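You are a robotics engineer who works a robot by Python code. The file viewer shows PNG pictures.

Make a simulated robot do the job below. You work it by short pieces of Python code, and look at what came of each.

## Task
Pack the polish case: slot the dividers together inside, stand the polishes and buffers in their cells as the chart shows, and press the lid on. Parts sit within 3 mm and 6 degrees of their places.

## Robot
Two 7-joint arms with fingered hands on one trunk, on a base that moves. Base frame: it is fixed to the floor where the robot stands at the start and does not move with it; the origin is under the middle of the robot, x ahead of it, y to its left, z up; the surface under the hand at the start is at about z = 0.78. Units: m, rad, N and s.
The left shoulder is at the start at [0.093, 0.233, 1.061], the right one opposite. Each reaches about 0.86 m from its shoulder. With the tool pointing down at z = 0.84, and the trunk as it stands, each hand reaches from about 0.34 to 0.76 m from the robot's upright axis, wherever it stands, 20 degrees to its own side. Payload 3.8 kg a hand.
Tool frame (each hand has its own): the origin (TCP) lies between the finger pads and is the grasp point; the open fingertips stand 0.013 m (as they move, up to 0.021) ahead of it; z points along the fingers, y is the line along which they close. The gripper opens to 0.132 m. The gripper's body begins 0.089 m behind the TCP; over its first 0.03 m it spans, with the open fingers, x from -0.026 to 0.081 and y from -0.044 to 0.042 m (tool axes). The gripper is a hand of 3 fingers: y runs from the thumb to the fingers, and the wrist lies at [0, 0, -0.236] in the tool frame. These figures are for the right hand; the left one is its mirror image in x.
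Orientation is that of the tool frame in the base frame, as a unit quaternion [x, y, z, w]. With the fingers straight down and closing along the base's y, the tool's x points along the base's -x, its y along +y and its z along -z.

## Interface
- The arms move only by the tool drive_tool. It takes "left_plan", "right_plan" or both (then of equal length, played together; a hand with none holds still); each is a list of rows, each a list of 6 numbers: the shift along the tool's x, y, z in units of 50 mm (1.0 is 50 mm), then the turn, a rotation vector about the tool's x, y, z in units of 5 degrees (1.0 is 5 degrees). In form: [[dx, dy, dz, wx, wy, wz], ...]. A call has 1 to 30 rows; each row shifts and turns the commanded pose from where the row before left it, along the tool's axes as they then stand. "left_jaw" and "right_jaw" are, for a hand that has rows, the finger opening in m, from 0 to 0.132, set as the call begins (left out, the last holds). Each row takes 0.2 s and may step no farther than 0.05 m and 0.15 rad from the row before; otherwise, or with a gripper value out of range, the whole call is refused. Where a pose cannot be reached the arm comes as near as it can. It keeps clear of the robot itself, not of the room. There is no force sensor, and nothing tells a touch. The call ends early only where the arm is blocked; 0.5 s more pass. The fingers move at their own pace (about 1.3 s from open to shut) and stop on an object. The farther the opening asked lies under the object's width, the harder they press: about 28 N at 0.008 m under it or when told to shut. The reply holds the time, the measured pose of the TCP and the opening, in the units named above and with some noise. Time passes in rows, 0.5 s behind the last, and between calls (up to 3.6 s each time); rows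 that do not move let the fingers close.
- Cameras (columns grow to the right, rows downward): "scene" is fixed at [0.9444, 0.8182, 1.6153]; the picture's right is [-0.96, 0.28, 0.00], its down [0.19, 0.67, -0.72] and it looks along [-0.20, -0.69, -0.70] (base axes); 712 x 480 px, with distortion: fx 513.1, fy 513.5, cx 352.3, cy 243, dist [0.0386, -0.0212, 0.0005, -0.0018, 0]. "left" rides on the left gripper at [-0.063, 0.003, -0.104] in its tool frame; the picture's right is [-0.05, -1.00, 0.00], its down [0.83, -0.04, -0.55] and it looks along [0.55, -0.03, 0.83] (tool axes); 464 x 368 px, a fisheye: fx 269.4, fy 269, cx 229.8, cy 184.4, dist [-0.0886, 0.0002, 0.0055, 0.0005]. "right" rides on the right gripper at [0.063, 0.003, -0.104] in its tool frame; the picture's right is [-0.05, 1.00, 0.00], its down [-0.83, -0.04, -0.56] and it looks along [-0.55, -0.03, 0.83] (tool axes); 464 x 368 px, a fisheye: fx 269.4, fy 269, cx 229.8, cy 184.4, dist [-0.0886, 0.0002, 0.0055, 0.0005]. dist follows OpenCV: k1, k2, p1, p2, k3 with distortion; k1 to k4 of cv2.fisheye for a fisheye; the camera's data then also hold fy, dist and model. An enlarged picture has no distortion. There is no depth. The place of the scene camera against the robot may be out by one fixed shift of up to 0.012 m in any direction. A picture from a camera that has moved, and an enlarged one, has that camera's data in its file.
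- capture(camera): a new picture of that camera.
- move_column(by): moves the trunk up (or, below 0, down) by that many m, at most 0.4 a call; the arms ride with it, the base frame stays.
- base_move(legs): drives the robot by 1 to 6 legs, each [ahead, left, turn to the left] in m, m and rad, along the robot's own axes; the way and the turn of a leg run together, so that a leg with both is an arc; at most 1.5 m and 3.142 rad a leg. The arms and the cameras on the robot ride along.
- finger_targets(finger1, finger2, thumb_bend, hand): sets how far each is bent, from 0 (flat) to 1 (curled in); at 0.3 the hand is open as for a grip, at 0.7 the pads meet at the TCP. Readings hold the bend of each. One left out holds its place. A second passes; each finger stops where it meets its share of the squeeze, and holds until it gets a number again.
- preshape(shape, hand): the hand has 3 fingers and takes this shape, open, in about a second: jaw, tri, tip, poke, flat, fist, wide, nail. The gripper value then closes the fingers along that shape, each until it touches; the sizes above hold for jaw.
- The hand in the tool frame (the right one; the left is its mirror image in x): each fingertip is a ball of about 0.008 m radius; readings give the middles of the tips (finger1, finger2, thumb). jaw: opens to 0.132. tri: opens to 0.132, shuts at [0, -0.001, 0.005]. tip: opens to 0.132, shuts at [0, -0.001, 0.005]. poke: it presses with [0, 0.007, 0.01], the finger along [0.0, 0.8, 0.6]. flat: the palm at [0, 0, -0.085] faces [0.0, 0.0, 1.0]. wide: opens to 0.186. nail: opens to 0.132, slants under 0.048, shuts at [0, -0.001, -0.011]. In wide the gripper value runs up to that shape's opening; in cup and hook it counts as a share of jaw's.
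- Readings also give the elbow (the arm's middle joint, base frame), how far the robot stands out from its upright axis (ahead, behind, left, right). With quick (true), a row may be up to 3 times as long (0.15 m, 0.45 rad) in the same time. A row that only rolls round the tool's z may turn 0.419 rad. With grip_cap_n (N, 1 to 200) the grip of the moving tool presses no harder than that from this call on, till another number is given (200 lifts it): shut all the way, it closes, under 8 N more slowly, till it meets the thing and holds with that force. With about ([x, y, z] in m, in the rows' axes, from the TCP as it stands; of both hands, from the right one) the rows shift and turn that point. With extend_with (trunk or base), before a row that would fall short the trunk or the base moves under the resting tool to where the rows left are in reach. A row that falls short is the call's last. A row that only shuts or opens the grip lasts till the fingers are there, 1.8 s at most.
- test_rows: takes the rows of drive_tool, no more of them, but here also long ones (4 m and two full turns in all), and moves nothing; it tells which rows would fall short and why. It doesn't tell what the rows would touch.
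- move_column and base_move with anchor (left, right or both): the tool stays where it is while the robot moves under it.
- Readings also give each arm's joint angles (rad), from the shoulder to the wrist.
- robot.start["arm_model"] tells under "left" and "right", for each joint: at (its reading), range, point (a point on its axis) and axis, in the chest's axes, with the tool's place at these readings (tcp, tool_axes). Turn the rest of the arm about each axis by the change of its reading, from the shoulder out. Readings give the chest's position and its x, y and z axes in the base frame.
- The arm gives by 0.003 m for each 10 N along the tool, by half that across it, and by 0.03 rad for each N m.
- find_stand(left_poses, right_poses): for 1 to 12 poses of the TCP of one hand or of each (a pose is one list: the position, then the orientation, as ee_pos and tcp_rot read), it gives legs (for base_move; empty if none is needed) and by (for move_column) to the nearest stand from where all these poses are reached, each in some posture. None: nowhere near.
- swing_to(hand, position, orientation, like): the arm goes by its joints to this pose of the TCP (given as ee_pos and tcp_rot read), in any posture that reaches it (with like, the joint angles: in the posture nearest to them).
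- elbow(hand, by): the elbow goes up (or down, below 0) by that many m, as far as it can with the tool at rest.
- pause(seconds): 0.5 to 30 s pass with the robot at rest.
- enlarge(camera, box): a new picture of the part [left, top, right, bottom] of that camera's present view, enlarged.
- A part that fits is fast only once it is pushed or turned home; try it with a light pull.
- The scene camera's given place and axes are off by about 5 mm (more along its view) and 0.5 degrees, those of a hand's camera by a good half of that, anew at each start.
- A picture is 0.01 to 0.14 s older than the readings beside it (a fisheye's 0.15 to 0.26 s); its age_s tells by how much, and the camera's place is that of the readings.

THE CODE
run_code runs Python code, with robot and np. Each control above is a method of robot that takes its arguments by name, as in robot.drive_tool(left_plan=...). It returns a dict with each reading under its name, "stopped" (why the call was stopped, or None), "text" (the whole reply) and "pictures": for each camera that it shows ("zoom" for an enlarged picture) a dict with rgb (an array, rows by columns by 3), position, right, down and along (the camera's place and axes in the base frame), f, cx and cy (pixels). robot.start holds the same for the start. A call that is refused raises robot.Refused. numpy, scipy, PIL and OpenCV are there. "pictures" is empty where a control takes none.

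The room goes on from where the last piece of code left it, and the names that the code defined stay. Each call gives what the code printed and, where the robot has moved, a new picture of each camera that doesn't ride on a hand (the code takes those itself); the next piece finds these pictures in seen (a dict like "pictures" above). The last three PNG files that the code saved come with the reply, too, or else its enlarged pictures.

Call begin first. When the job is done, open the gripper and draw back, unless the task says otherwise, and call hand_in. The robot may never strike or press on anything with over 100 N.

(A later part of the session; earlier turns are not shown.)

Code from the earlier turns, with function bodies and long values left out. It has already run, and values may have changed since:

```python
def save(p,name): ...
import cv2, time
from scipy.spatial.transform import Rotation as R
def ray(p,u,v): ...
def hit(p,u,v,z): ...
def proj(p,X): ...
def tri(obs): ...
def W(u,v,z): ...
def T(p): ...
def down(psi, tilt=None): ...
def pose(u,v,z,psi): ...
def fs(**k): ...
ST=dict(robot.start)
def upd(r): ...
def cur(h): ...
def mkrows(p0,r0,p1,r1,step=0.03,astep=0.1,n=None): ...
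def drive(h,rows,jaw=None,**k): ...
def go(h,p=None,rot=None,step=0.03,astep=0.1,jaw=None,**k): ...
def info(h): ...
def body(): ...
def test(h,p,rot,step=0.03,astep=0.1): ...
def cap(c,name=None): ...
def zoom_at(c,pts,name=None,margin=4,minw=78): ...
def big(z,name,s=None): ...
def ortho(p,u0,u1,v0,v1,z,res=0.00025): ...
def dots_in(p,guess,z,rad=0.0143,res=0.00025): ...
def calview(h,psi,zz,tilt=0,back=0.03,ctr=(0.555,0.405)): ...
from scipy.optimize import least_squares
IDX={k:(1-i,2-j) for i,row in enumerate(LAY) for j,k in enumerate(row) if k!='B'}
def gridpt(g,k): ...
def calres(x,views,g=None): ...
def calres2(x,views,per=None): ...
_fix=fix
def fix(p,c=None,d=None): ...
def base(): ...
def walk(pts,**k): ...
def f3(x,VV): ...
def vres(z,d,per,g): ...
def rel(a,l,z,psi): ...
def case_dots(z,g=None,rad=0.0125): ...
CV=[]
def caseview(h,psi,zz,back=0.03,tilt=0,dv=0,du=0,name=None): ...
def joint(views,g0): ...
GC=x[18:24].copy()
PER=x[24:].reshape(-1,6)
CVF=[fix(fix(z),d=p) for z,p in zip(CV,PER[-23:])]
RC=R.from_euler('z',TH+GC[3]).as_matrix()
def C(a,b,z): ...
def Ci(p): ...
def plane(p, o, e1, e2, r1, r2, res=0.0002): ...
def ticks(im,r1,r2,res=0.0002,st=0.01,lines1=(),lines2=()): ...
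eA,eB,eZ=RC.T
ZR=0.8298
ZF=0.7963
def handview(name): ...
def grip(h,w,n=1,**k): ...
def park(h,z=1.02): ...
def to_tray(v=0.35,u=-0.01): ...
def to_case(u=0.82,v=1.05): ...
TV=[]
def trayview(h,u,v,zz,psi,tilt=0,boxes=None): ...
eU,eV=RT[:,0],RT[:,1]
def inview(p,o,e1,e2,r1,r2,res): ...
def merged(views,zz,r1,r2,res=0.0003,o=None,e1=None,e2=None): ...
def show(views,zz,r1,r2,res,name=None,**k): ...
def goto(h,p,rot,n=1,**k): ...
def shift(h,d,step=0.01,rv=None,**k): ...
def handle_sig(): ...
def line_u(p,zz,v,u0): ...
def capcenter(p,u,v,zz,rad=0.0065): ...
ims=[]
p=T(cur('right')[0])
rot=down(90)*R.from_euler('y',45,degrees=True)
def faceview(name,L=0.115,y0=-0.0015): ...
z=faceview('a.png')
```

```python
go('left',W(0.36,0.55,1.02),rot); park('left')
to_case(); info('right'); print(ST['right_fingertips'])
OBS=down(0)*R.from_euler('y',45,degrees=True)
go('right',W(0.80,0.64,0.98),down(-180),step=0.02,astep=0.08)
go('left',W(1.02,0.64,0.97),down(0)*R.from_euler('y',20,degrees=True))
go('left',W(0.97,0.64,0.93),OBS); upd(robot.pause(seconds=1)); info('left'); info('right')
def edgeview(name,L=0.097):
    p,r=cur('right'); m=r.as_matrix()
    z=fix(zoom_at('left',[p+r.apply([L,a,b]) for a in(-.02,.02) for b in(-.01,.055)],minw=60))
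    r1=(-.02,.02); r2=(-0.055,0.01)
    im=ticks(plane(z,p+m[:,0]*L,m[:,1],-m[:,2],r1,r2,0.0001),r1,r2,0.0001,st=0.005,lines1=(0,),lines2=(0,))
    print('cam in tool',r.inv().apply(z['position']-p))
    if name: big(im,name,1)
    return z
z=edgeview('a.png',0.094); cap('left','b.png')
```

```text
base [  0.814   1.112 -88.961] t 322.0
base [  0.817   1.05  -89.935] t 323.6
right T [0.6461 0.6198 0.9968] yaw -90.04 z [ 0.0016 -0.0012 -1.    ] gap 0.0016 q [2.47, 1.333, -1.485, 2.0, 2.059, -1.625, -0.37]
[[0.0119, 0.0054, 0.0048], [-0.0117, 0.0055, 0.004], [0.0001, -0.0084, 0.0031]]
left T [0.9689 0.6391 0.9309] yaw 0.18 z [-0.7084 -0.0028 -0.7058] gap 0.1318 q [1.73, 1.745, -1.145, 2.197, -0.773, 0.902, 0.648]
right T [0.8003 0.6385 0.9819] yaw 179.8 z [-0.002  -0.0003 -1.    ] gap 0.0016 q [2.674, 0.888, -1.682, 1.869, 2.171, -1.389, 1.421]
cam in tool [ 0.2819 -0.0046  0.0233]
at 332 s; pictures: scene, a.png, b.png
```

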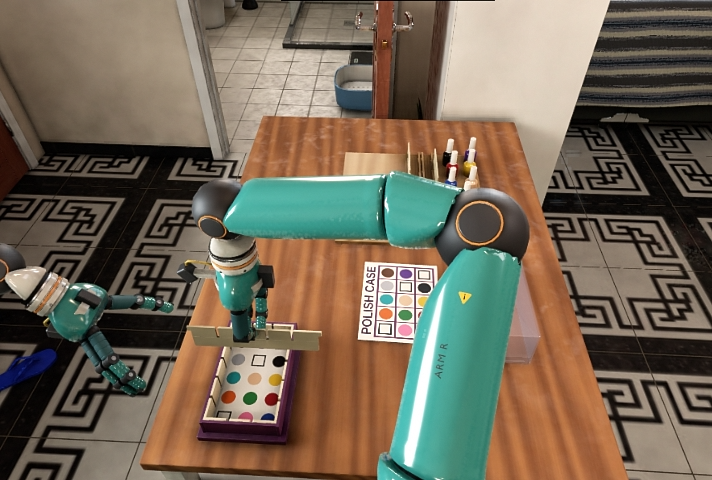

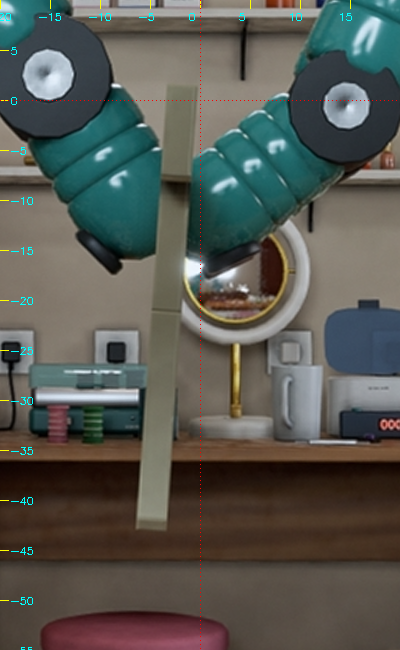

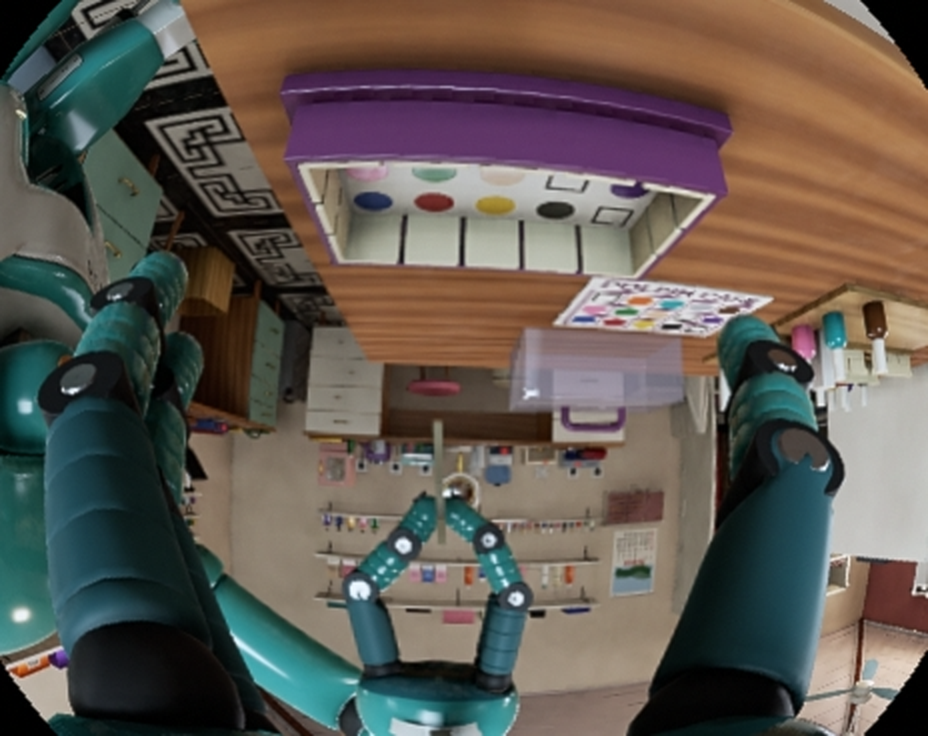

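```python
from scipy.ndimage import map_coordinates, gaussian_filter1d
def measure_edges(p,segs,search=0.002,minc=12,pol=None):
    # segs: array (n,2,3) world. returns list (i, mid uv measured, normal, scale m/px, strength)
    H,Wd=p['rgb'].shape[:2]; im=p['rgb'].astype(np.float32); out=[]
    segs=np.array(segs); UV=proj(p,segs.reshape(-1,3)).reshape(-1,2,2)
    for i,(s_,uv) in enumerate(zip(segs,UV)):
        dep=(s_.mean(0)-p['position'])@p['along']
        if dep<0.02: continue
        mpp=dep/p['f']; t=uv[1]-uv[0]; L=np.linalg.norm(t)
        if L<2: continue
        t/=L; n=np.array([-t[1],t[0]]); S=max(search/mpp,2.0)
        off=np.arange(-S-2,S+2.01,0.25); al=np.linspace(0,L,max(3,int(L)))
        P=uv[0]+al[:,None,None]*t+off[None,:,None]*n
        if P.min()<0 or P[...,0].max()>Wd-1 or P[...,1].max()>H-1: continue
        pr=cv2.remap(im,P[...,0].astype(np.float32),P[...,1].astype(np.float32),cv2.INTER_CUBIC).mean(0)
        g=gaussian_filter1d(pr,2.5,axis=0,order=1)*4; G=np.linalg.norm(g,axis=1)/np.sqrt(3)
        if pol is not None and pol[i] is not None:
            # pol: a world point on the bright side
            sg=np.sign((proj(p,pol[i])[0]-uv.mean(0))@n); G=np.clip(g.mean(1)*sg,0,None)
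        sc=G*np.exp(-0.5*(off/S)**2); sc[np.abs(off)>S]=0; j=int(np.argmax(sc))
        while 0<j<len(G)-1 and G[j+1]>G[j]: j+=1
        while 0<j<len(G)-1 and G[j-1]>G[j]: j-=1
        if j in(0,len(G)-1) or G[j]<minc: continue
        dj=0.5*(G[j-1]-G[j+1])/(G[j-1]-2*G[j]+G[j+1]-1e-9)
        out.append((i,uv.mean(0)+(off[j]+dj*0.25)*n,n,mpp,G[j]))
    return out
def edge_res(p,segs,ms):
    if not ms: return np.zeros(0)
    idx=[m[0] for m in ms]; uv=proj(p,np.array(segs)[idx].reshape(-1,3)).reshape(-1,2,2).mean(1)
    return np.array([(u-m[1])@m[2]*m[3] for u,m in zip(uv,ms)])
def chop(a,b,L=0.01):
    a,b=np.array(a,float),np.array(b,float); n=max(1,int(round(np.linalg.norm(b-a)/L)))
    return [(a+(b-a)*i/n,a+(b-a)*(i+1)/n) for i in range(n)]
def case_model(A=0.0603,B=0.0985,z=ZR):
    segs=[];pol=[]
    for s_ in(-1,1):
        for j in range(-2,3):
            for a,b in chop(C(s_*A,j*0.038-0.015,z),C(s_*A,j*0.038+0.015,z),0.015): segs.append((a,b)); pol.append((a+b)/2-s_*eA*0.002)
        for i in range(-1,2):
            for a,b in chop(C(i*0.038-0.015,s_*B,z),C(i*0.038+0.015,s_*B,z),0.015): segs.append((a,b)); pol.append((a+b)/2-s_*eB*0.002)
    return np.array(segs),pol
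segs,pol=case_model(); MS=[measure_edges(p,segs,0.001,pol=pol) for p in CVF]
s5=least_squares(lambda x:np.concatenate([edge_res(p,case_model(*x)[0],m) for p,m in zip(CVF,MS)])*1000,[0.0603,0.0985,ZR],x_scale=0.001,loss='soft_l1',f_scale=0.1)
print(s5.x,np.median(np.abs(s5.fun)),len(s5.fun))
CM=case_model(*s5.x)
def register(p,dots=True,verbose=False,use=None):
    d=np.zeros(6); sp=np.array([.0007]*3+[.0015]*3)
    D=dots_in(p,{k:tuple(T(gridpt(GC,k))[:2]) for k in (use or IDX)},GC[2],rad=0.0124) if dots else {}
    ks=list(D); X=np.array([gridpt(GC,k) for k in ks]); uv=np.array([D[k]['uv'] for k in ks])
    for search in (0.0025,0.001):
        ms=measure_edges(_fix(p,'x',d),CM[0],search,minc=15,pol=CM[1])
        def f(d):
            q=_fix(p,'x',d); r=[edge_res(q,CM[0],ms)/0.0001]
            if ks: r.append(((proj(q,X)-uv)*(((X-q['position'])@q['along'])/q['f'])[:,None]).ravel()/0.00006)
            r=np.concatenate(r); r=np.sign(r)*np.sqrt(2*np.log1p(r**2/2))
            return np.r_[r,d/sp]
        s=least_squares(f,d,x_scale=0.001); d=s.x
    q=_fix(p,'x',d)
    if verbose: print('reg',len(ms),len(ks),'d',np.round(d*1000,2),'med',np.median(np.abs(edge_res(q,CM[0],ms))).round(6))
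    return q
def campose(p): 
    M=np.array([p['right'],p['down'],p['along']]).T; return np.array(p['position']),R.from_matrix(M)
for i in (1,3,12): register(fix(CV[i]),verbose=True); register(fix(CV[i]),dots=False,verbose=True); print(PER[-23:][i]*1000)
go('right',C(0.019,0,0.93),R.from_matrix(RC)*R.from_euler('z',-90,degrees=True)*R.from_quat([0,1,0,0]),step=0.02,astep=0.08); upd(robot.pause(seconds=0.5))
p,r=cur('right'); m=r.as_matrix()
zr=fix(zoom_at('right',[p+r.apply([a,b,0]) for a in(-.11,.085) for b in(-.05,.05)],'a.png'))
r1=(-.115,.115); r2=(-.02,.02)
big(ticks(plane(zr,p,m[:,0],m[:,1],r1,r2),r1,r2,lines1=(-.057,-.019,.019,.057),lines2=(0,)),'b.png')
```

```text
[0.0594 0.0974 0.8301] 0.03351293069834414 736
reg 32 12 d [ 1.03  0.9   0.52 -0.22  1.17  0.99] med 1.9e-05
reg 32 0 d [1.08 0.99 0.55 0.13 1.02 0.78] med 1e-05
[ 1.0038  0.8012  0.5387 -0.5831  1.3309  0.8365]
reg 32 12 d [ 0.06 -0.17  0.5   0.03  1.47 -2.03] med 2.9e-05
reg 32 0 d [-0.06 -0.23  0.53 -0.2   2.03 -1.99] med 2.7e-05
[ 0.2182 -0.2086  0.5365 -0.0511  0.8503 -2.1513]
reg 32 10 d [-0.56 -0.08 -0.69  2.21  0.82 -0.42] med 1.8e-05
reg 32 0 d [-0.44 -0.32 -0.69  1.12  0.26 -0.52] med 1.2e-05
[-0.4779 -0.3763 -0.6426  1.2418  0.6354 -0.8088]
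at 337 s; pictures: scene, a.png, b.png
```

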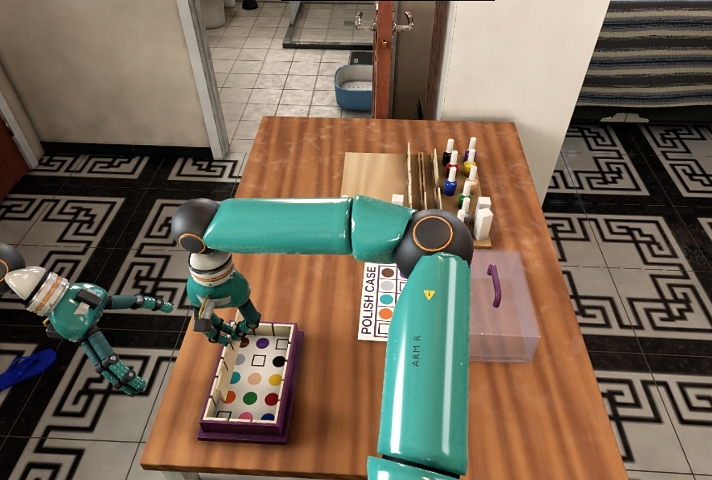

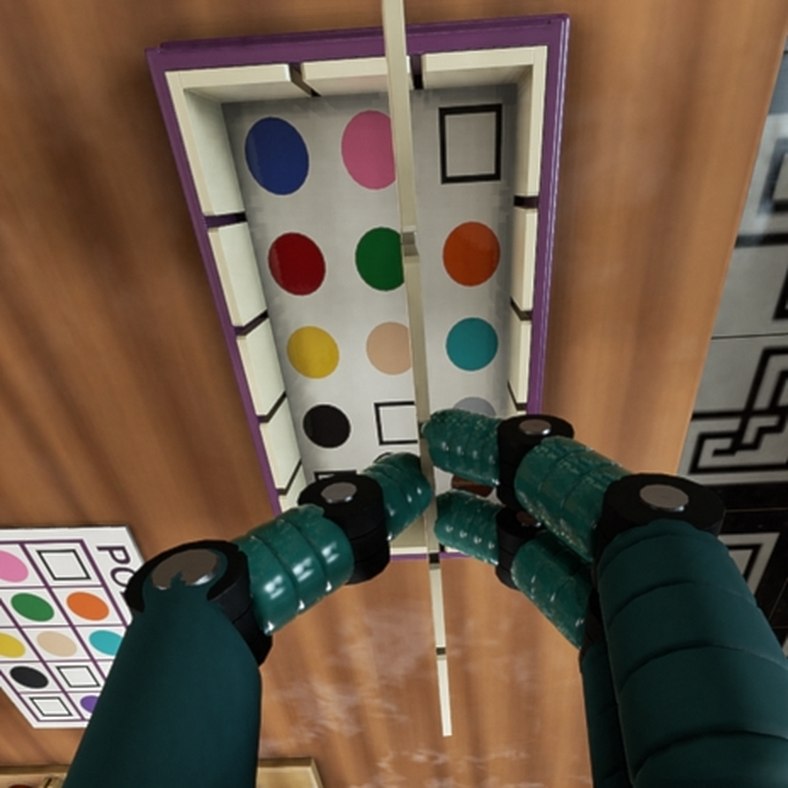

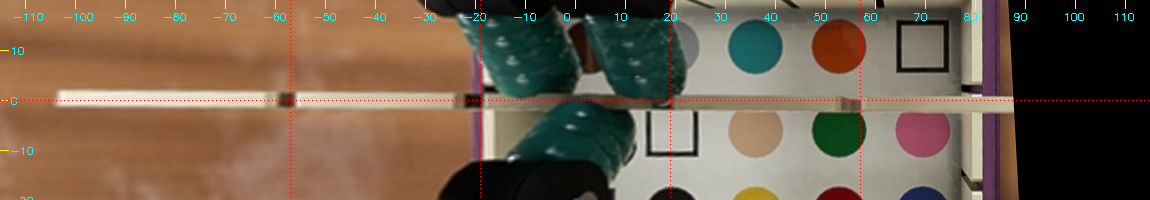

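```python
def cdown(psi): return R.from_matrix(RC)*R.from_euler('z',psi,degrees=True)*R.from_quat([0,1,0,0])
DIM={'L':dict(Lb=0.0968,Le=0.102,slots=[-.057,-.019,.019,.057]),'S':dict(Lb=0.0588,Le=0.064,slots=[-.019,.019])}
HD=0.044
def top_segs(kind):
    d=DIM[kind]; s=[]
    if kind=='L': spans=[(-0.1,-0.061),(-0.053,-0.025),(0.026,0.053),(0.061,0.1)]
    else: spans=[(-0.062,-0.026),(0.027,0.062)]
    for a,b in spans:
        for y in(-0.0015,0.0015): s+=chop((a,y,0),(b,y,0),0.01)
    return np.array(s)
def face_segs(kind,sy,Lb=None,Le=None,H=None):
    d=DIM[kind]; Lb=Lb or d['Lb']; Le=Le or d['Le']; H=H or HD; y=sy*0.0015; s=[]
    s+=chop((-0.9*d['Lb'],y,H),(0.9*d['Lb'],y,H),0.012)
    for e in(-1,1):
        s+=chop((e*Lb,y,0.012),(e*Lb,y,0.042),0.006); s+=chop((e*Le,y,0.0015),(e*Le,y,0.0075),0.003)
    return np.array(s)
def xf(o,r,S): S=np.array(S); return (r.apply(S.reshape(-1,3))+o).reshape(S.shape)
def tool_of(q,raw,h):
    # true tool pose from a registered picture
    p,r=cur(h); c0,r0=campose(raw); c1,r1=campose(q); dR=r1*r0.inv()
    return c1+dR.apply(p-c0),dR*r
def draw(p,segs,ms=None,s=2):
    im=cv2.resize(p['rgb'],None,fx=s,fy=s,interpolation=cv2.INTER_CUBIC)
    for sg in segs:
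        uv=(proj(p,sg)+0.5)*s-0.5; cv2.line(im,tuple((uv[0]*16).astype(int)),tuple((uv[1]*16).astype(int)),(255,0,0),1,cv2.LINE_AA,4)
    for m in ms or []: cv2.circle(im,tuple((((m[1]+0.5)*s-0.5)*16).astype(int)),24,(0,0,255),-1,cv2.LINE_AA,4)
    return im
DH=[np.array([-0.002,-0.0004,0.0]),R.from_rotvec(np.radians([3.98,0.5,-0.45]))]
print(DH[1].apply([0,0,1]),DH[1].apply([1,0,0]))
def tool_for(o,r): 
    rt=r*DH[1].inv(); return o-rt.apply(DH[0]),rt
TGT=[C(0.019,0,ZF+HD),cdown(-90)]
goto('right',*tool_for(TGT[0]+[0,0,0.046],TGT[1]),step=0.01)
go('left',W(0.98,0.615,0.93),down(0)*R.from_euler('y',35,degrees=True)); upd(robot.pause(seconds=1))
def snap():
    p,r=cur('right')
    a=fix(zoom_at('right',[p+r.apply([x,y,0]) for x in(-.11,.085) for y in(-.06,.06)]))
    b=fix(zoom_at('left',[C(x,y,zz) for x in(-.06,.06) for y in(-.105,.105) for zz in (ZR,p[2])]))
    return a,register(a,verbose=True),register(b,verbose=True)
a,qa,qb=snap(); tp,tr=tool_of(qa,a,'right'); o=tp+tr.apply(DH[0]); r=tr*DH[1]
S1=xf(o,r,top_segs('L')); S2=xf(o,r,face_segs('L',1))
big(draw(qa,np.r_[S1,CM[0]],measure_edges(qa,S1,0.001,6)),'a.png'); big(draw(qb,np.r_[S2,CM[0]],measure_edges(qb,S2,0.002,5),3),'b.png')
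```

```text
[ 0.0084 -0.0694  0.9976] [ 0.9999 -0.0075 -0.009 ]
reg 27 8 d [ 0.94 -0.12 -0.23  0.44  1.56  0.44] med 1.5e-05
reg 16 4 d [ 0.11  1.54 -0.01  0.79  0.86  1.14] med 1.6e-05
at 340 s; pictures: scene, a.png, b.png
```

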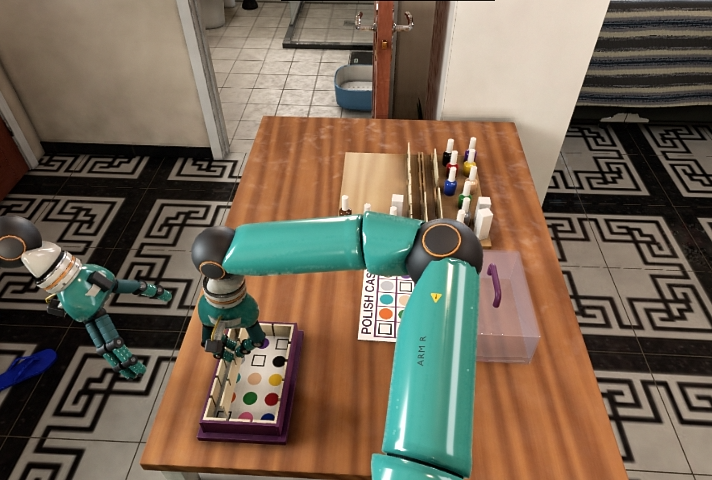

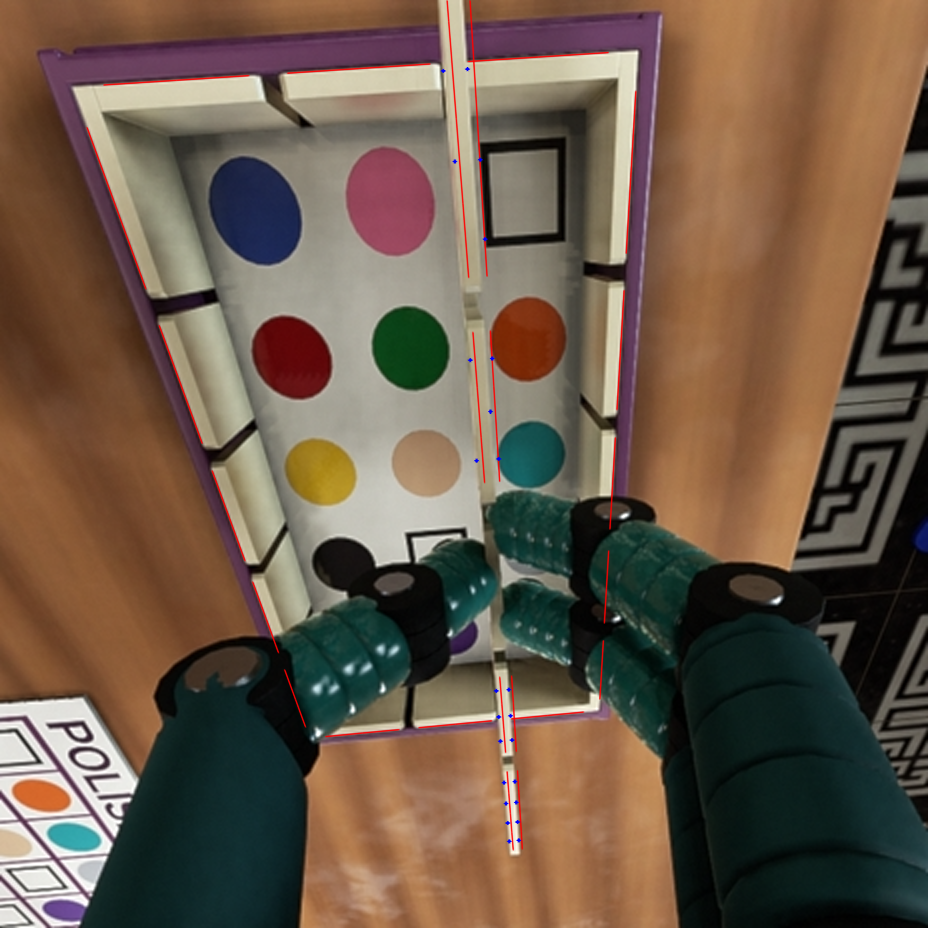

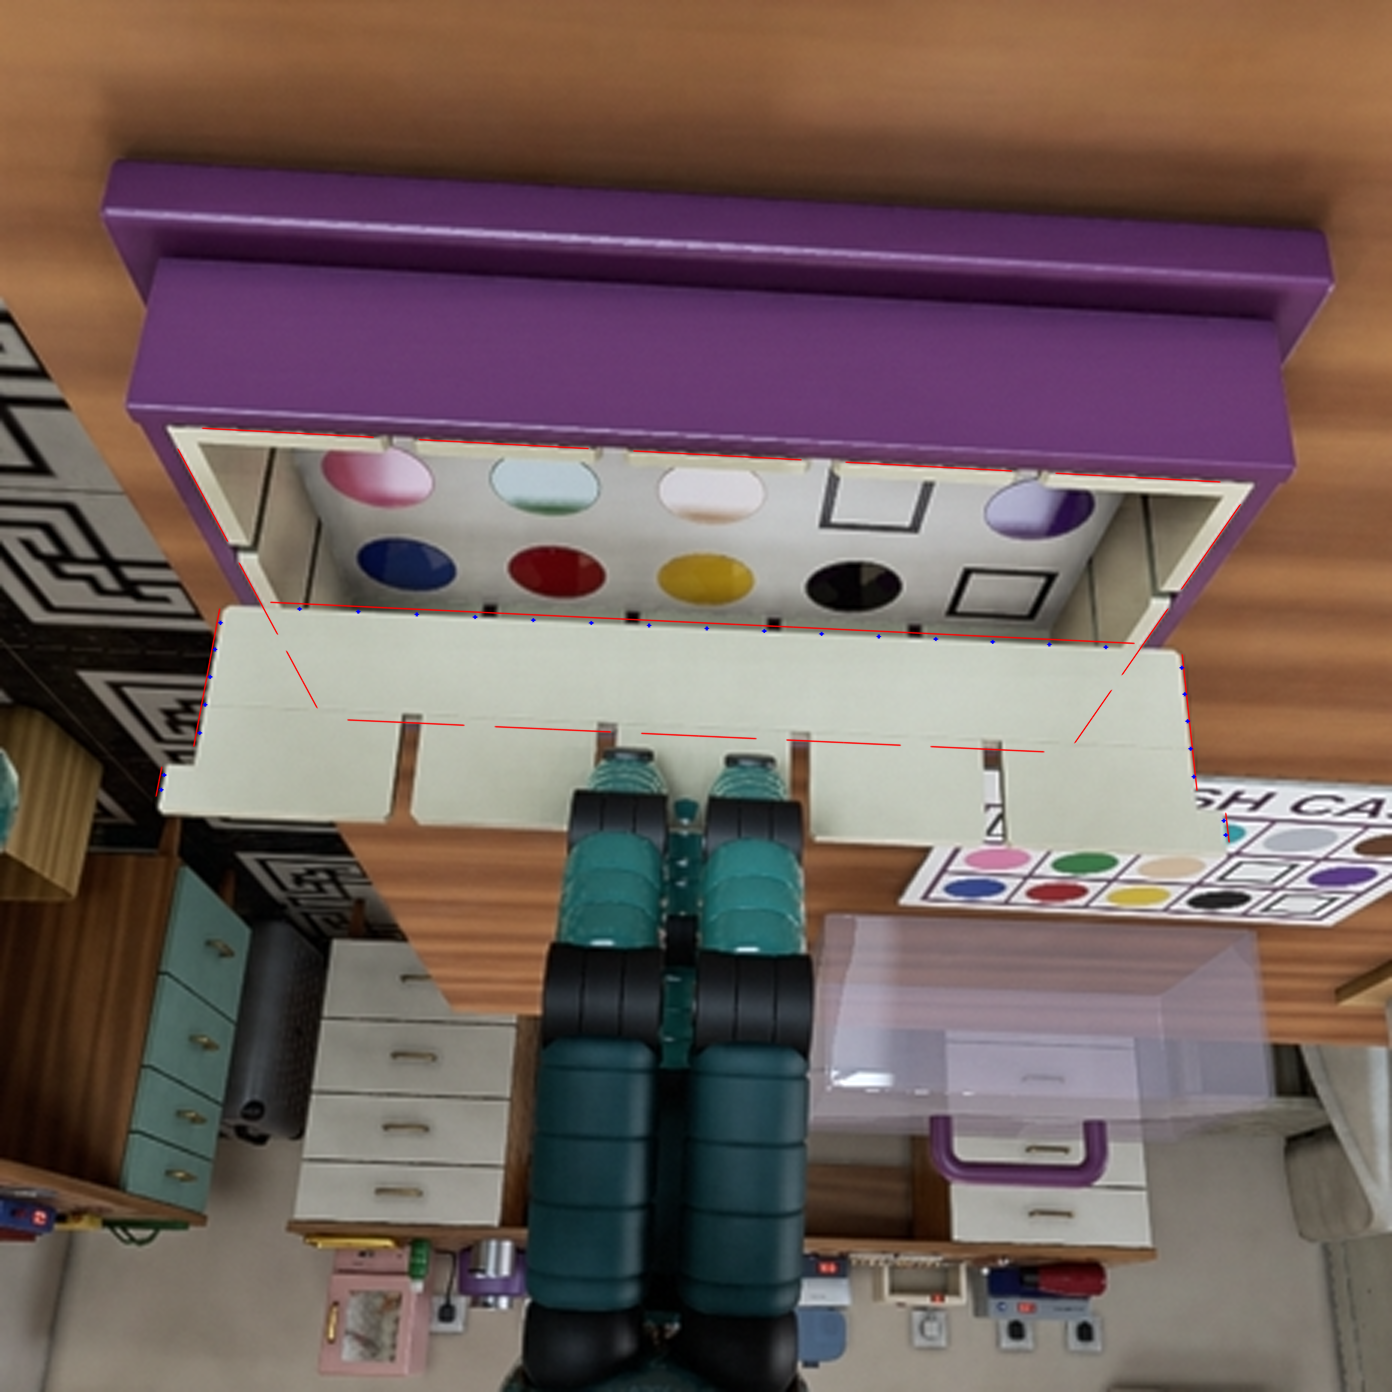

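```python
def fit_div(views,o,r,prior=(0.002,0.002,0.002,0.002,0.02,0.02),verbose=True):
    # views: list of (picture, model segs, min contrast)
    x=np.zeros(6); pr=np.array(prior)
    def P(x): return o+r.apply(x[:3]),r*R.from_rotvec(x[3:])
    for search in (0.0013,0.0008,0.0005):
        MS=[measure_edges(p,xf(*P(x),S),search,mc) for p,S,mc in views]
        def f(x):
            e=np.concatenate([edge_res(p,xf(*P(x),S),m) for (p,S,mc),m in zip(views,MS)])/0.00015
            return np.r_[np.sign(e)*np.sqrt(2*np.log1p(e**2/2)),x/pr]
        x=least_squares(f,x,x_scale=0.001).x
    if verbose:
        print('fit',np.round(x*1000,2))
        for (p,S,mc),m in zip(views,MS): print('  ',np.round(edge_res(p,xf(*P(x),S),m)*1000,1))
    return P(x)
def report(o,r,tgt):
    e=RC.T@(o-tgt[0]); eb=RC.T@(o+r.apply([0,0,HD])-tgt[0]-tgt[1].apply([0,0,HD])); rv=RC.T@(r*tgt[1].inv()).as_rotvec()
    print('top',np.round(e*1000,2),'bottom',np.round(eb*1000,2),'rot mrad',np.round(rv*1000,1))
o2,r2_=fit_div([(qa,top_segs('L'),6),(qb,face_segs('L',1),5)],o+r.apply([0,-0.0006,-0.001]),r)
report(o2,r2_,TGT)
r1=(-.115,.115); r2=(-0.05,0.01)
im=ticks(plane(qb,o2+r2_.apply([0,0.0015,0]),r2_.apply([1,0,0]),r2_.apply([0,0,-1]),r1,r2),r1,r2,lines1=(-.0968,-.057,-.019,.019,.057,.0968),lines2=(0,-HD))
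r2=(-.02,.02)
im2=ticks(plane(qa,o2,r2_.apply([1,0,0]),r2_.apply([0,1,0]),r1,r2),r1,r2,lines1=(-.102,-.057,-.019,.019,.057),lines2=(-.0015,.0015))
big(np.vstack([im,im2]),'a.png')
```

```text
fit [-0.13 -0.48  0.43  0.7  -0.37 -0.42]
   [ 0.   0.   0.   0.1 -0.1 -0.1 -0.1 -0.1  0.1  0.   0.1 -0.1 -0.1 -0.1  0.1  0.4 -0.3 -1.1 -0.2 -0.1  0.3  0.3  0.2 -0.1 -0.1 -0.2]
   [-0.  -0.  -0.  -0.   0.   0.   0.   0.  -0.   0.   0.  -0.  -0.  -0.  -0.   0.   0.   0.   0.   0.   0.1  0.2 -0.1 -0.1 -0.1  0.  -0.  -0.1 -0.1]
top [-0.17 -0.02 46.93] bottom [-0.1   0.02 46.93] rot mrad [ 0.8 -1.7  0.5]
at 340 s; pictures: a.png
```

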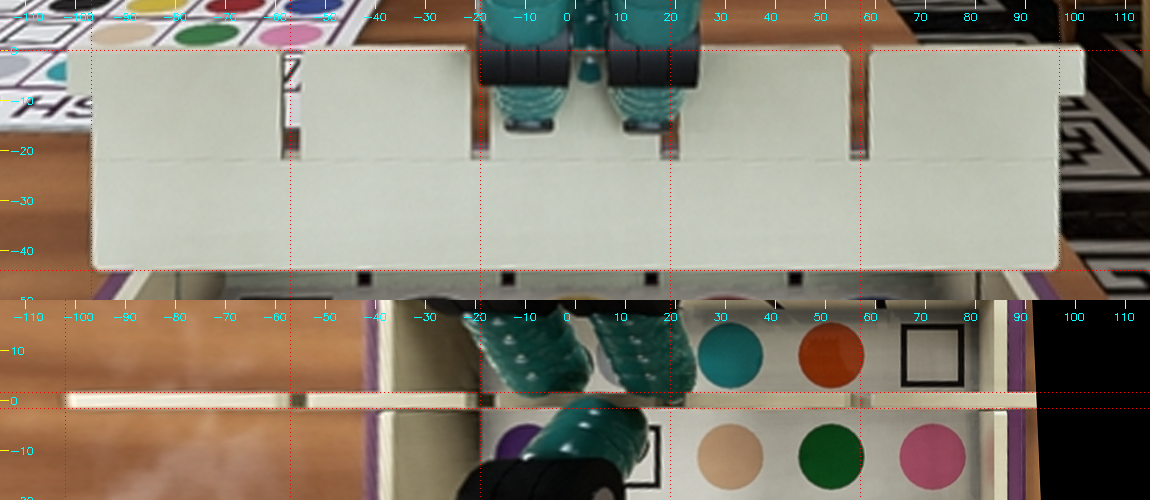

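```python
def setDC(q,o,r):
    global DC
    c,rc=campose(q); DC=[rc.inv().apply(o-c),rc.inv()*r]
def predD(q):
    c,rc=campose(q); return c+rc.apply(DC[0]),rc*DC[1]
setDC(qa,o2,r2_)
def check(kind='L',sy=1,verbose=False):
    global qa,qb,oD,rD
    upd(robot.pause(seconds=0.5))
    p,r=cur('right')
    qa=register(fix(zoom_at('right',[p+r.apply([x,y,0]) for x in(-.11,.085) for y in(-.06,.06)])),verbose=verbose)
    qb=register(fix(zoom_at('left',[C(x,y,zz) for x in(-.06,.06) for y in(-.105,.105) for zz in (ZR,p[2])])),verbose=verbose)
    o,r=predD(qa)
    S=face_segs(kind,sy); Wd=xf(o,r,S); S=S[Wd[:,:,2].min(1)>ZR+0.002]
    oD,rD=fit_div([(qa,top_segs(kind),6),(qb,S,5)],o,r,prior=(.0005,.0005,.0005,.002,.003,.003),verbose=verbose)
    print('slip',np.round(r.inv().apply(oD-o)*1000,2),np.round((r.inv()*rD).as_rotvec()*1000,1),'TCPz',round(p[2],4),end=' ')
    report(oD,rD,TGT)
def correct(dz,step=0.003,gain=1.0,rot=True):
    # move so that the part is over the target; change height by dz
    p,r=cur('right'); dR=R.from_rotvec((TGT[1]*rD.inv()).as_rotvec()*gain*rot)
    want=oD+(TGT[0]-oD)*gain; want[2]=oD[2]+dz
    p1=want+dR.apply(p-oD)
    return drive('right',mkrows(p,r,p1,dR*r,step,0.03))
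correct(-0.0105); check()
correct(0); check()
```

```text
Traceback (most recent call last):
  File "code42", line 25, in <module>
    correct(-0.0105); check()
    ~~~~~~~^^^^^^^^^
  File "code42", line 21, in correct
    p,r=cur('right'); dR=R.from_rotvec((TGT[1]*rD.inv()).as_rotvec()*gain*rot)
                                               ^^
NameError: name 'rD' is not defined
at 340 s; pictures: none, as the robot has not moved
```

```python
oD,rD=o2,r2_
correct(-0.0105); check()
correct(0); check()
big(qa,'a.png'); big(qb,'b.png')
```

```text
slip [-0.09 -0.03  0.07] [1.1 1.  0.1] TCPz 0.8764 top [ 0.52  0.01 36.85] bottom [ 0.53  0.06 36.85] rot mrad [ 1.3 -0.3  0.6]
slip [-0.08 -0.05  0.01] [1.1 1.  0.3] TCPz 0.8765 top [ 0.52 -0.13 37.05] bottom [ 0.53 -0.08 37.05] rot mrad [ 1.  -0.3  0.4]
at 343 s; pictures: scene, a.png, b.png
```

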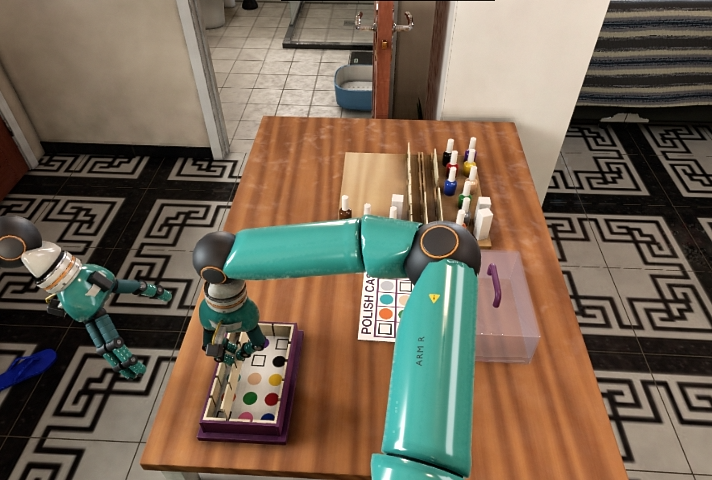

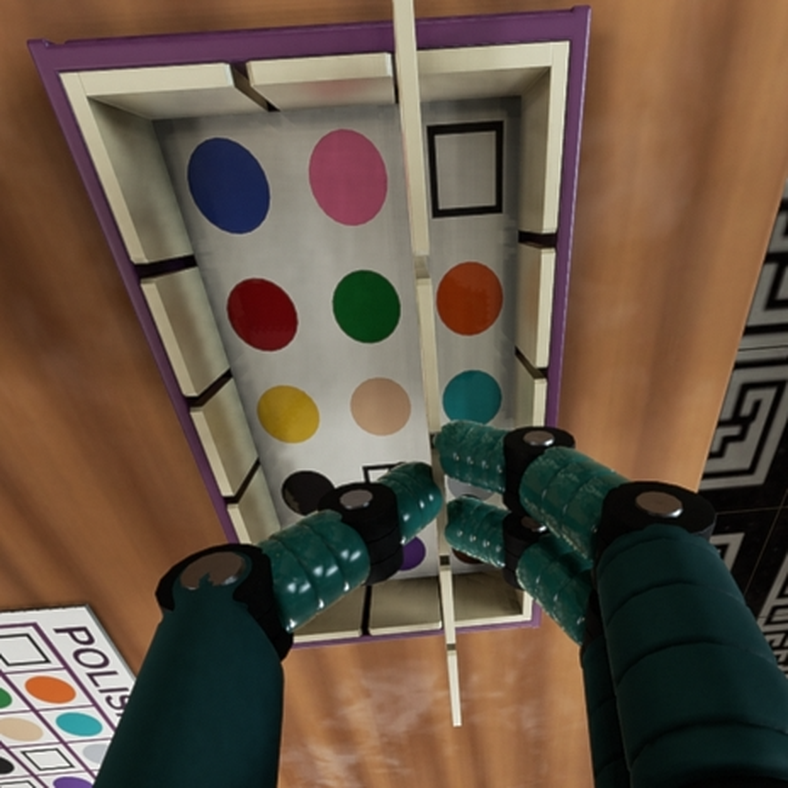

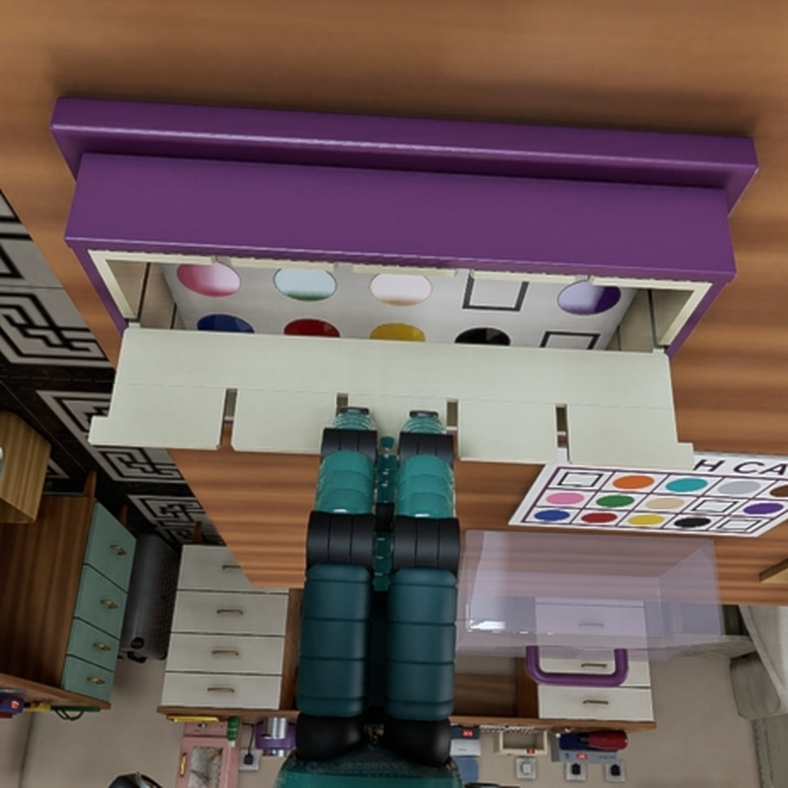

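```python
correct(0); check()
def err(): 
    e=RC.T@(oD+rD.apply([0,0,HD])-TGT[0]-TGT[1].apply([0,0,HD])); return e
if np.abs(err()[:2]).max()>0.0003: correct(0); check()
if np.abs(err()[:2]).max()<0.00045:
    correct(-0.003,gain=0.5,step=0.0015); check()
    correct(-0.003,gain=0.5,step=0.0015); check()
big(qa,'a.png'); big(qb,'b.png')
```

```text
slip [-0.11  0.01  0.  ] [1.2 1.  0.3] TCPz 0.8756 top [-0.05  0.54 36.85] bottom [-0.04  0.58 36.85] rot mrad [ 1.  -0.2  0.4]
slip [-0.19  0.02 -0.01] [1.  1.4 0.2] TCPz 0.8756 top [ 0.    0.52 36.84] bottom [ 0.01  0.57 36.84] rot mrad [ 1.2 -0.3  0.5]
at 345 s; pictures: scene, a.png, b.png
```

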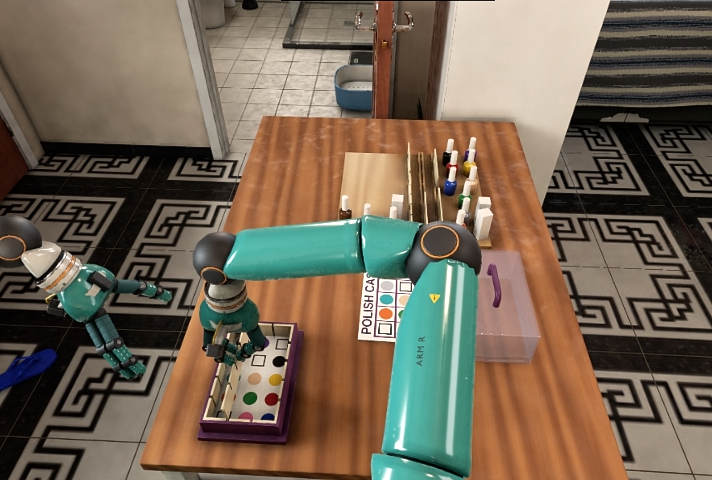

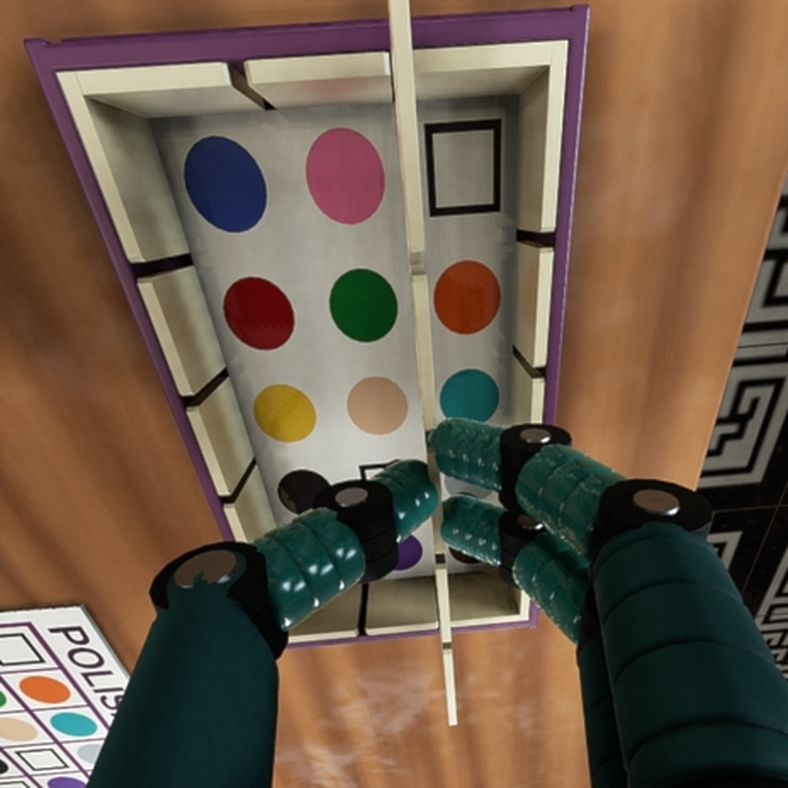

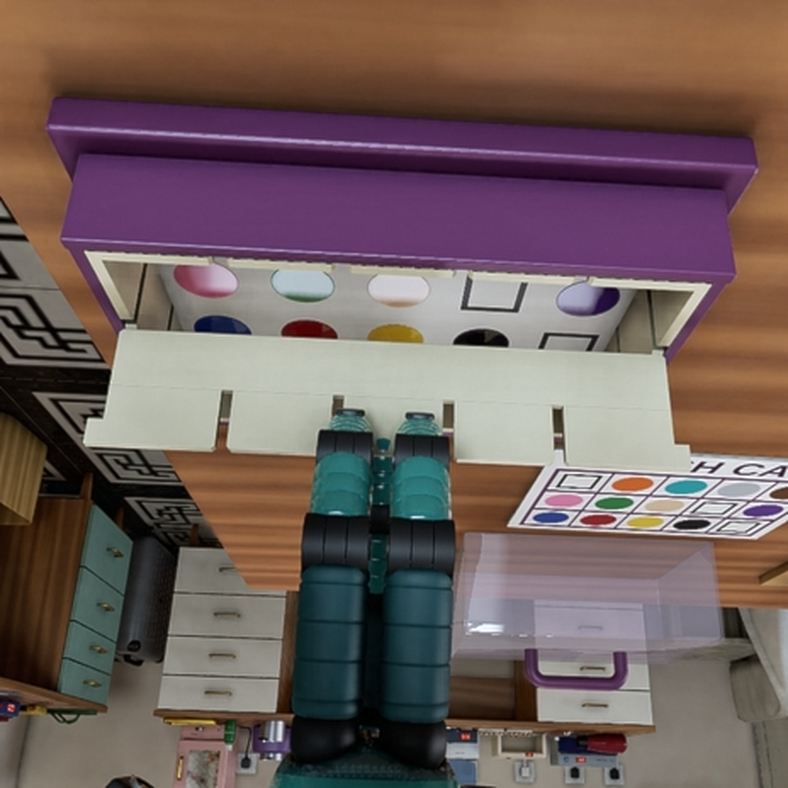

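```python
def settle(kind='L',sy=1,tol=0.0004,n=6,gain=0.6):
    for i in range(n):
        if np.abs(err()[:2]).max()<tol: return True
        correct(0,gain=gain); check(kind,sy)
    return np.abs(err()[:2]).max()<tol
if settle():
    correct(-0.003,gain=0.3,step=0.0015); check()
    correct(-0.003,gain=0.3,step=0.0015); check()
big(qb,'b.png')
```

```text
slip [-0.1  -0.03 -0.04] [1.3 1.1 0.1] TCPz 0.8761 top [ 0.05 -0.47 36.8 ] bottom [ 0.05 -0.44 36.8 ] rot mrad [ 0.8 -0.1  0.3]
slip [-0.11 -0.02 -0.02] [1.1 1.2 0.2] TCPz 0.8761 top [ 0.09 -0.41 36.76] bottom [ 0.1  -0.36 36.76] rot mrad [ 1.  -0.2  0.5]
slip [-0.38  0.65 -0.04] [ 0.9 -1.5 -7.7] TCPz 0.8721 top [ 0.63 -0.77 32.87] bottom [ 0.66 -0.81 32.87] rot mrad [-0.9 -0.7  8.5]
slip [-0.04  0.69 -0.03] [ 0.5  0.4 -9.4] TCPz 0.8689 top [ 0.74 -0.65 30.59] bottom [ 0.78 -0.56 30.59] rot mrad [ 2.  -1.  10.3]
at 349 s; pictures: scene, b.png
```

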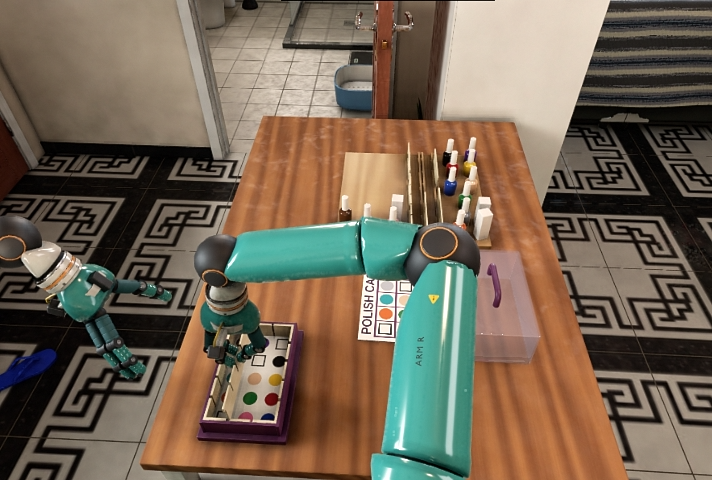

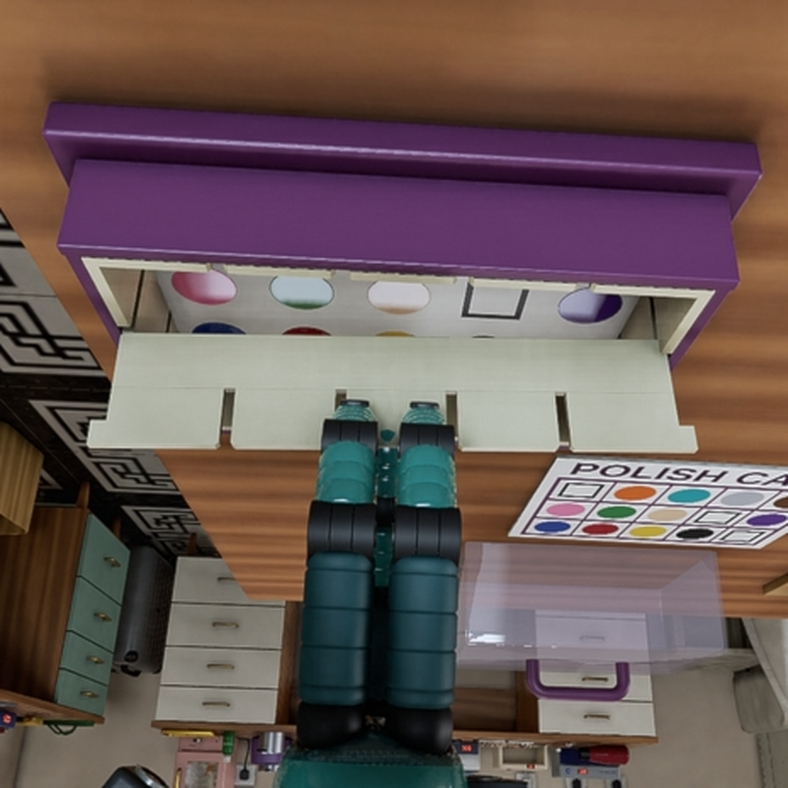

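```python
def slices(name):
    r1=(-.115,.115); r2=(0.815,0.88)
    im=ticks(plane(qb,TGT[0]*[1,1,0]+eA*0.0015,eB,eZ,r1,r2),r1,r2,lines1=(-.0974,.0974),lines2=(ZR,))
    r2=(-.02,.02)
    im2=ticks(plane(qa,TGT[0]*[1,1,0]+eZ*ZR,eB,eA,r1,r2),r1,r2,lines1=(-.0974,.0974),lines2=(-.0018,.0018))
    big(np.vstack([im,im2]),name)
slices('a.png')
e1=zoom_at('left',[C(0.019+x,0.097+y,ZR+zz) for x in(-.01,.01) for y in(-.01,.01) for zz in(-.01,.01)]); 
e2=zoom_at('left',[C(0.019+x,-0.097+y,ZR+zz) for x in(-.01,.01) for y in(-.01,.01) for zz in(-.01,.01)]); 
e3=zoom_at('right',[C(0.019+x,0.097+y,ZR+zz) for x in(-.01,.01) for y in(-.01,.01) for zz in(-.01,.01)]); 
big(np.hstack([e1['rgb'],e2['rgb'],e3['rgb']]),'b.png')
```

```text
at 349 s; pictures: a.png, b.png
```

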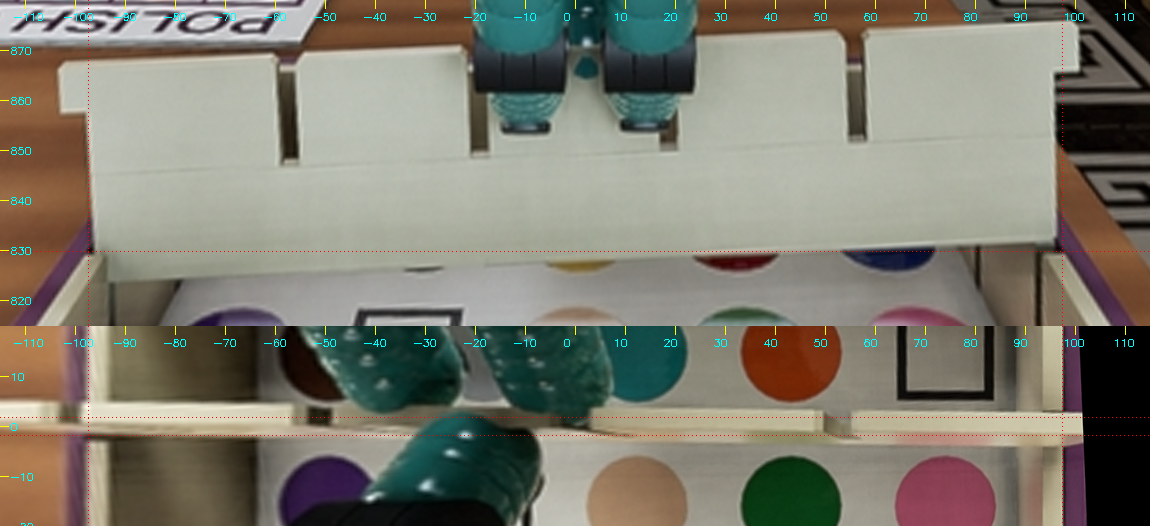

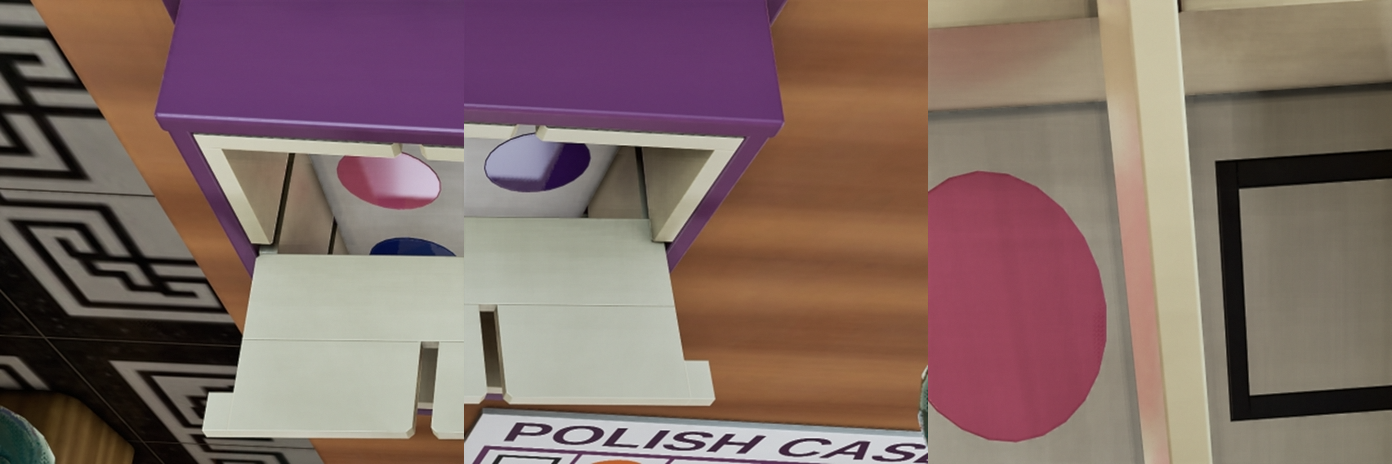

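```python
print('cam',Ci(qa['position'])-[0.019,0,0]); print(ST['right_fingertips'])
shift('right',[0,0,0.02],step=0.004); upd(robot.pause(seconds=0.5))
p,r=cur('right')
qa=register(fix(zoom_at('right',[p+r.apply([x,y,0]) for x in(-.11,.085) for y in(-.06,.06)])),verbose=True)
qb=register(fix(zoom_at('left',[C(x,y,zz) for x in(-.06,.06) for y in(-.105,.105) for zz in (ZR,p[2])])),verbose=True)
o,r=predD(qa); report(o,r,TGT)
def dslices(o,r,name,kind='L',sy=1):
    d=DIM[kind]
    r1=(-.115,.115); r2=(-0.055,0.01)
    im=ticks(plane(qb,o+r.apply([0,sy*0.0015,0]),r.apply([1,0,0]),r.apply([0,0,-1]),r1,r2),r1,r2,lines1=[-d['Lb'],d['Lb']]+d['slots'],lines2=(0,-HD))
    r2=(-.02,.02)
    im2=ticks(plane(qa,o,r.apply([1,0,0]),r.apply([0,1,0]),r1,r2),r1,r2,lines1=[-d['Le']]+d['slots'],lines2=(-.0015,.0015))
    big(np.vstack([im,im2]),name)
dslices(o,r,'a.png')
big(robot.enlarge(camera='right',box=[180,0,260,80])['pictures']['zoom'],'b.png')
```

```text
cam [-0.0026  0.0656  0.9748]
[[0.0119, 0.0054, 0.0048], [-0.0126, 0.0071, 0.0043], [-0.0001, -0.0076, 0.0012]]
reg 26 9 d [ 0.47  0.65 -0.82 -0.41  0.27  2.05] med 1.4e-05
reg 18 4 d [ 0.08  1.42 -0.03  0.49  0.73  1.01] med 2e-05
top [-0.2   0.21 49.72] bottom [-0.15  0.24 49.72] rot mrad [ 0.7 -1.2  0.7]
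at 351 s; pictures: scene, a.png, b.png
```

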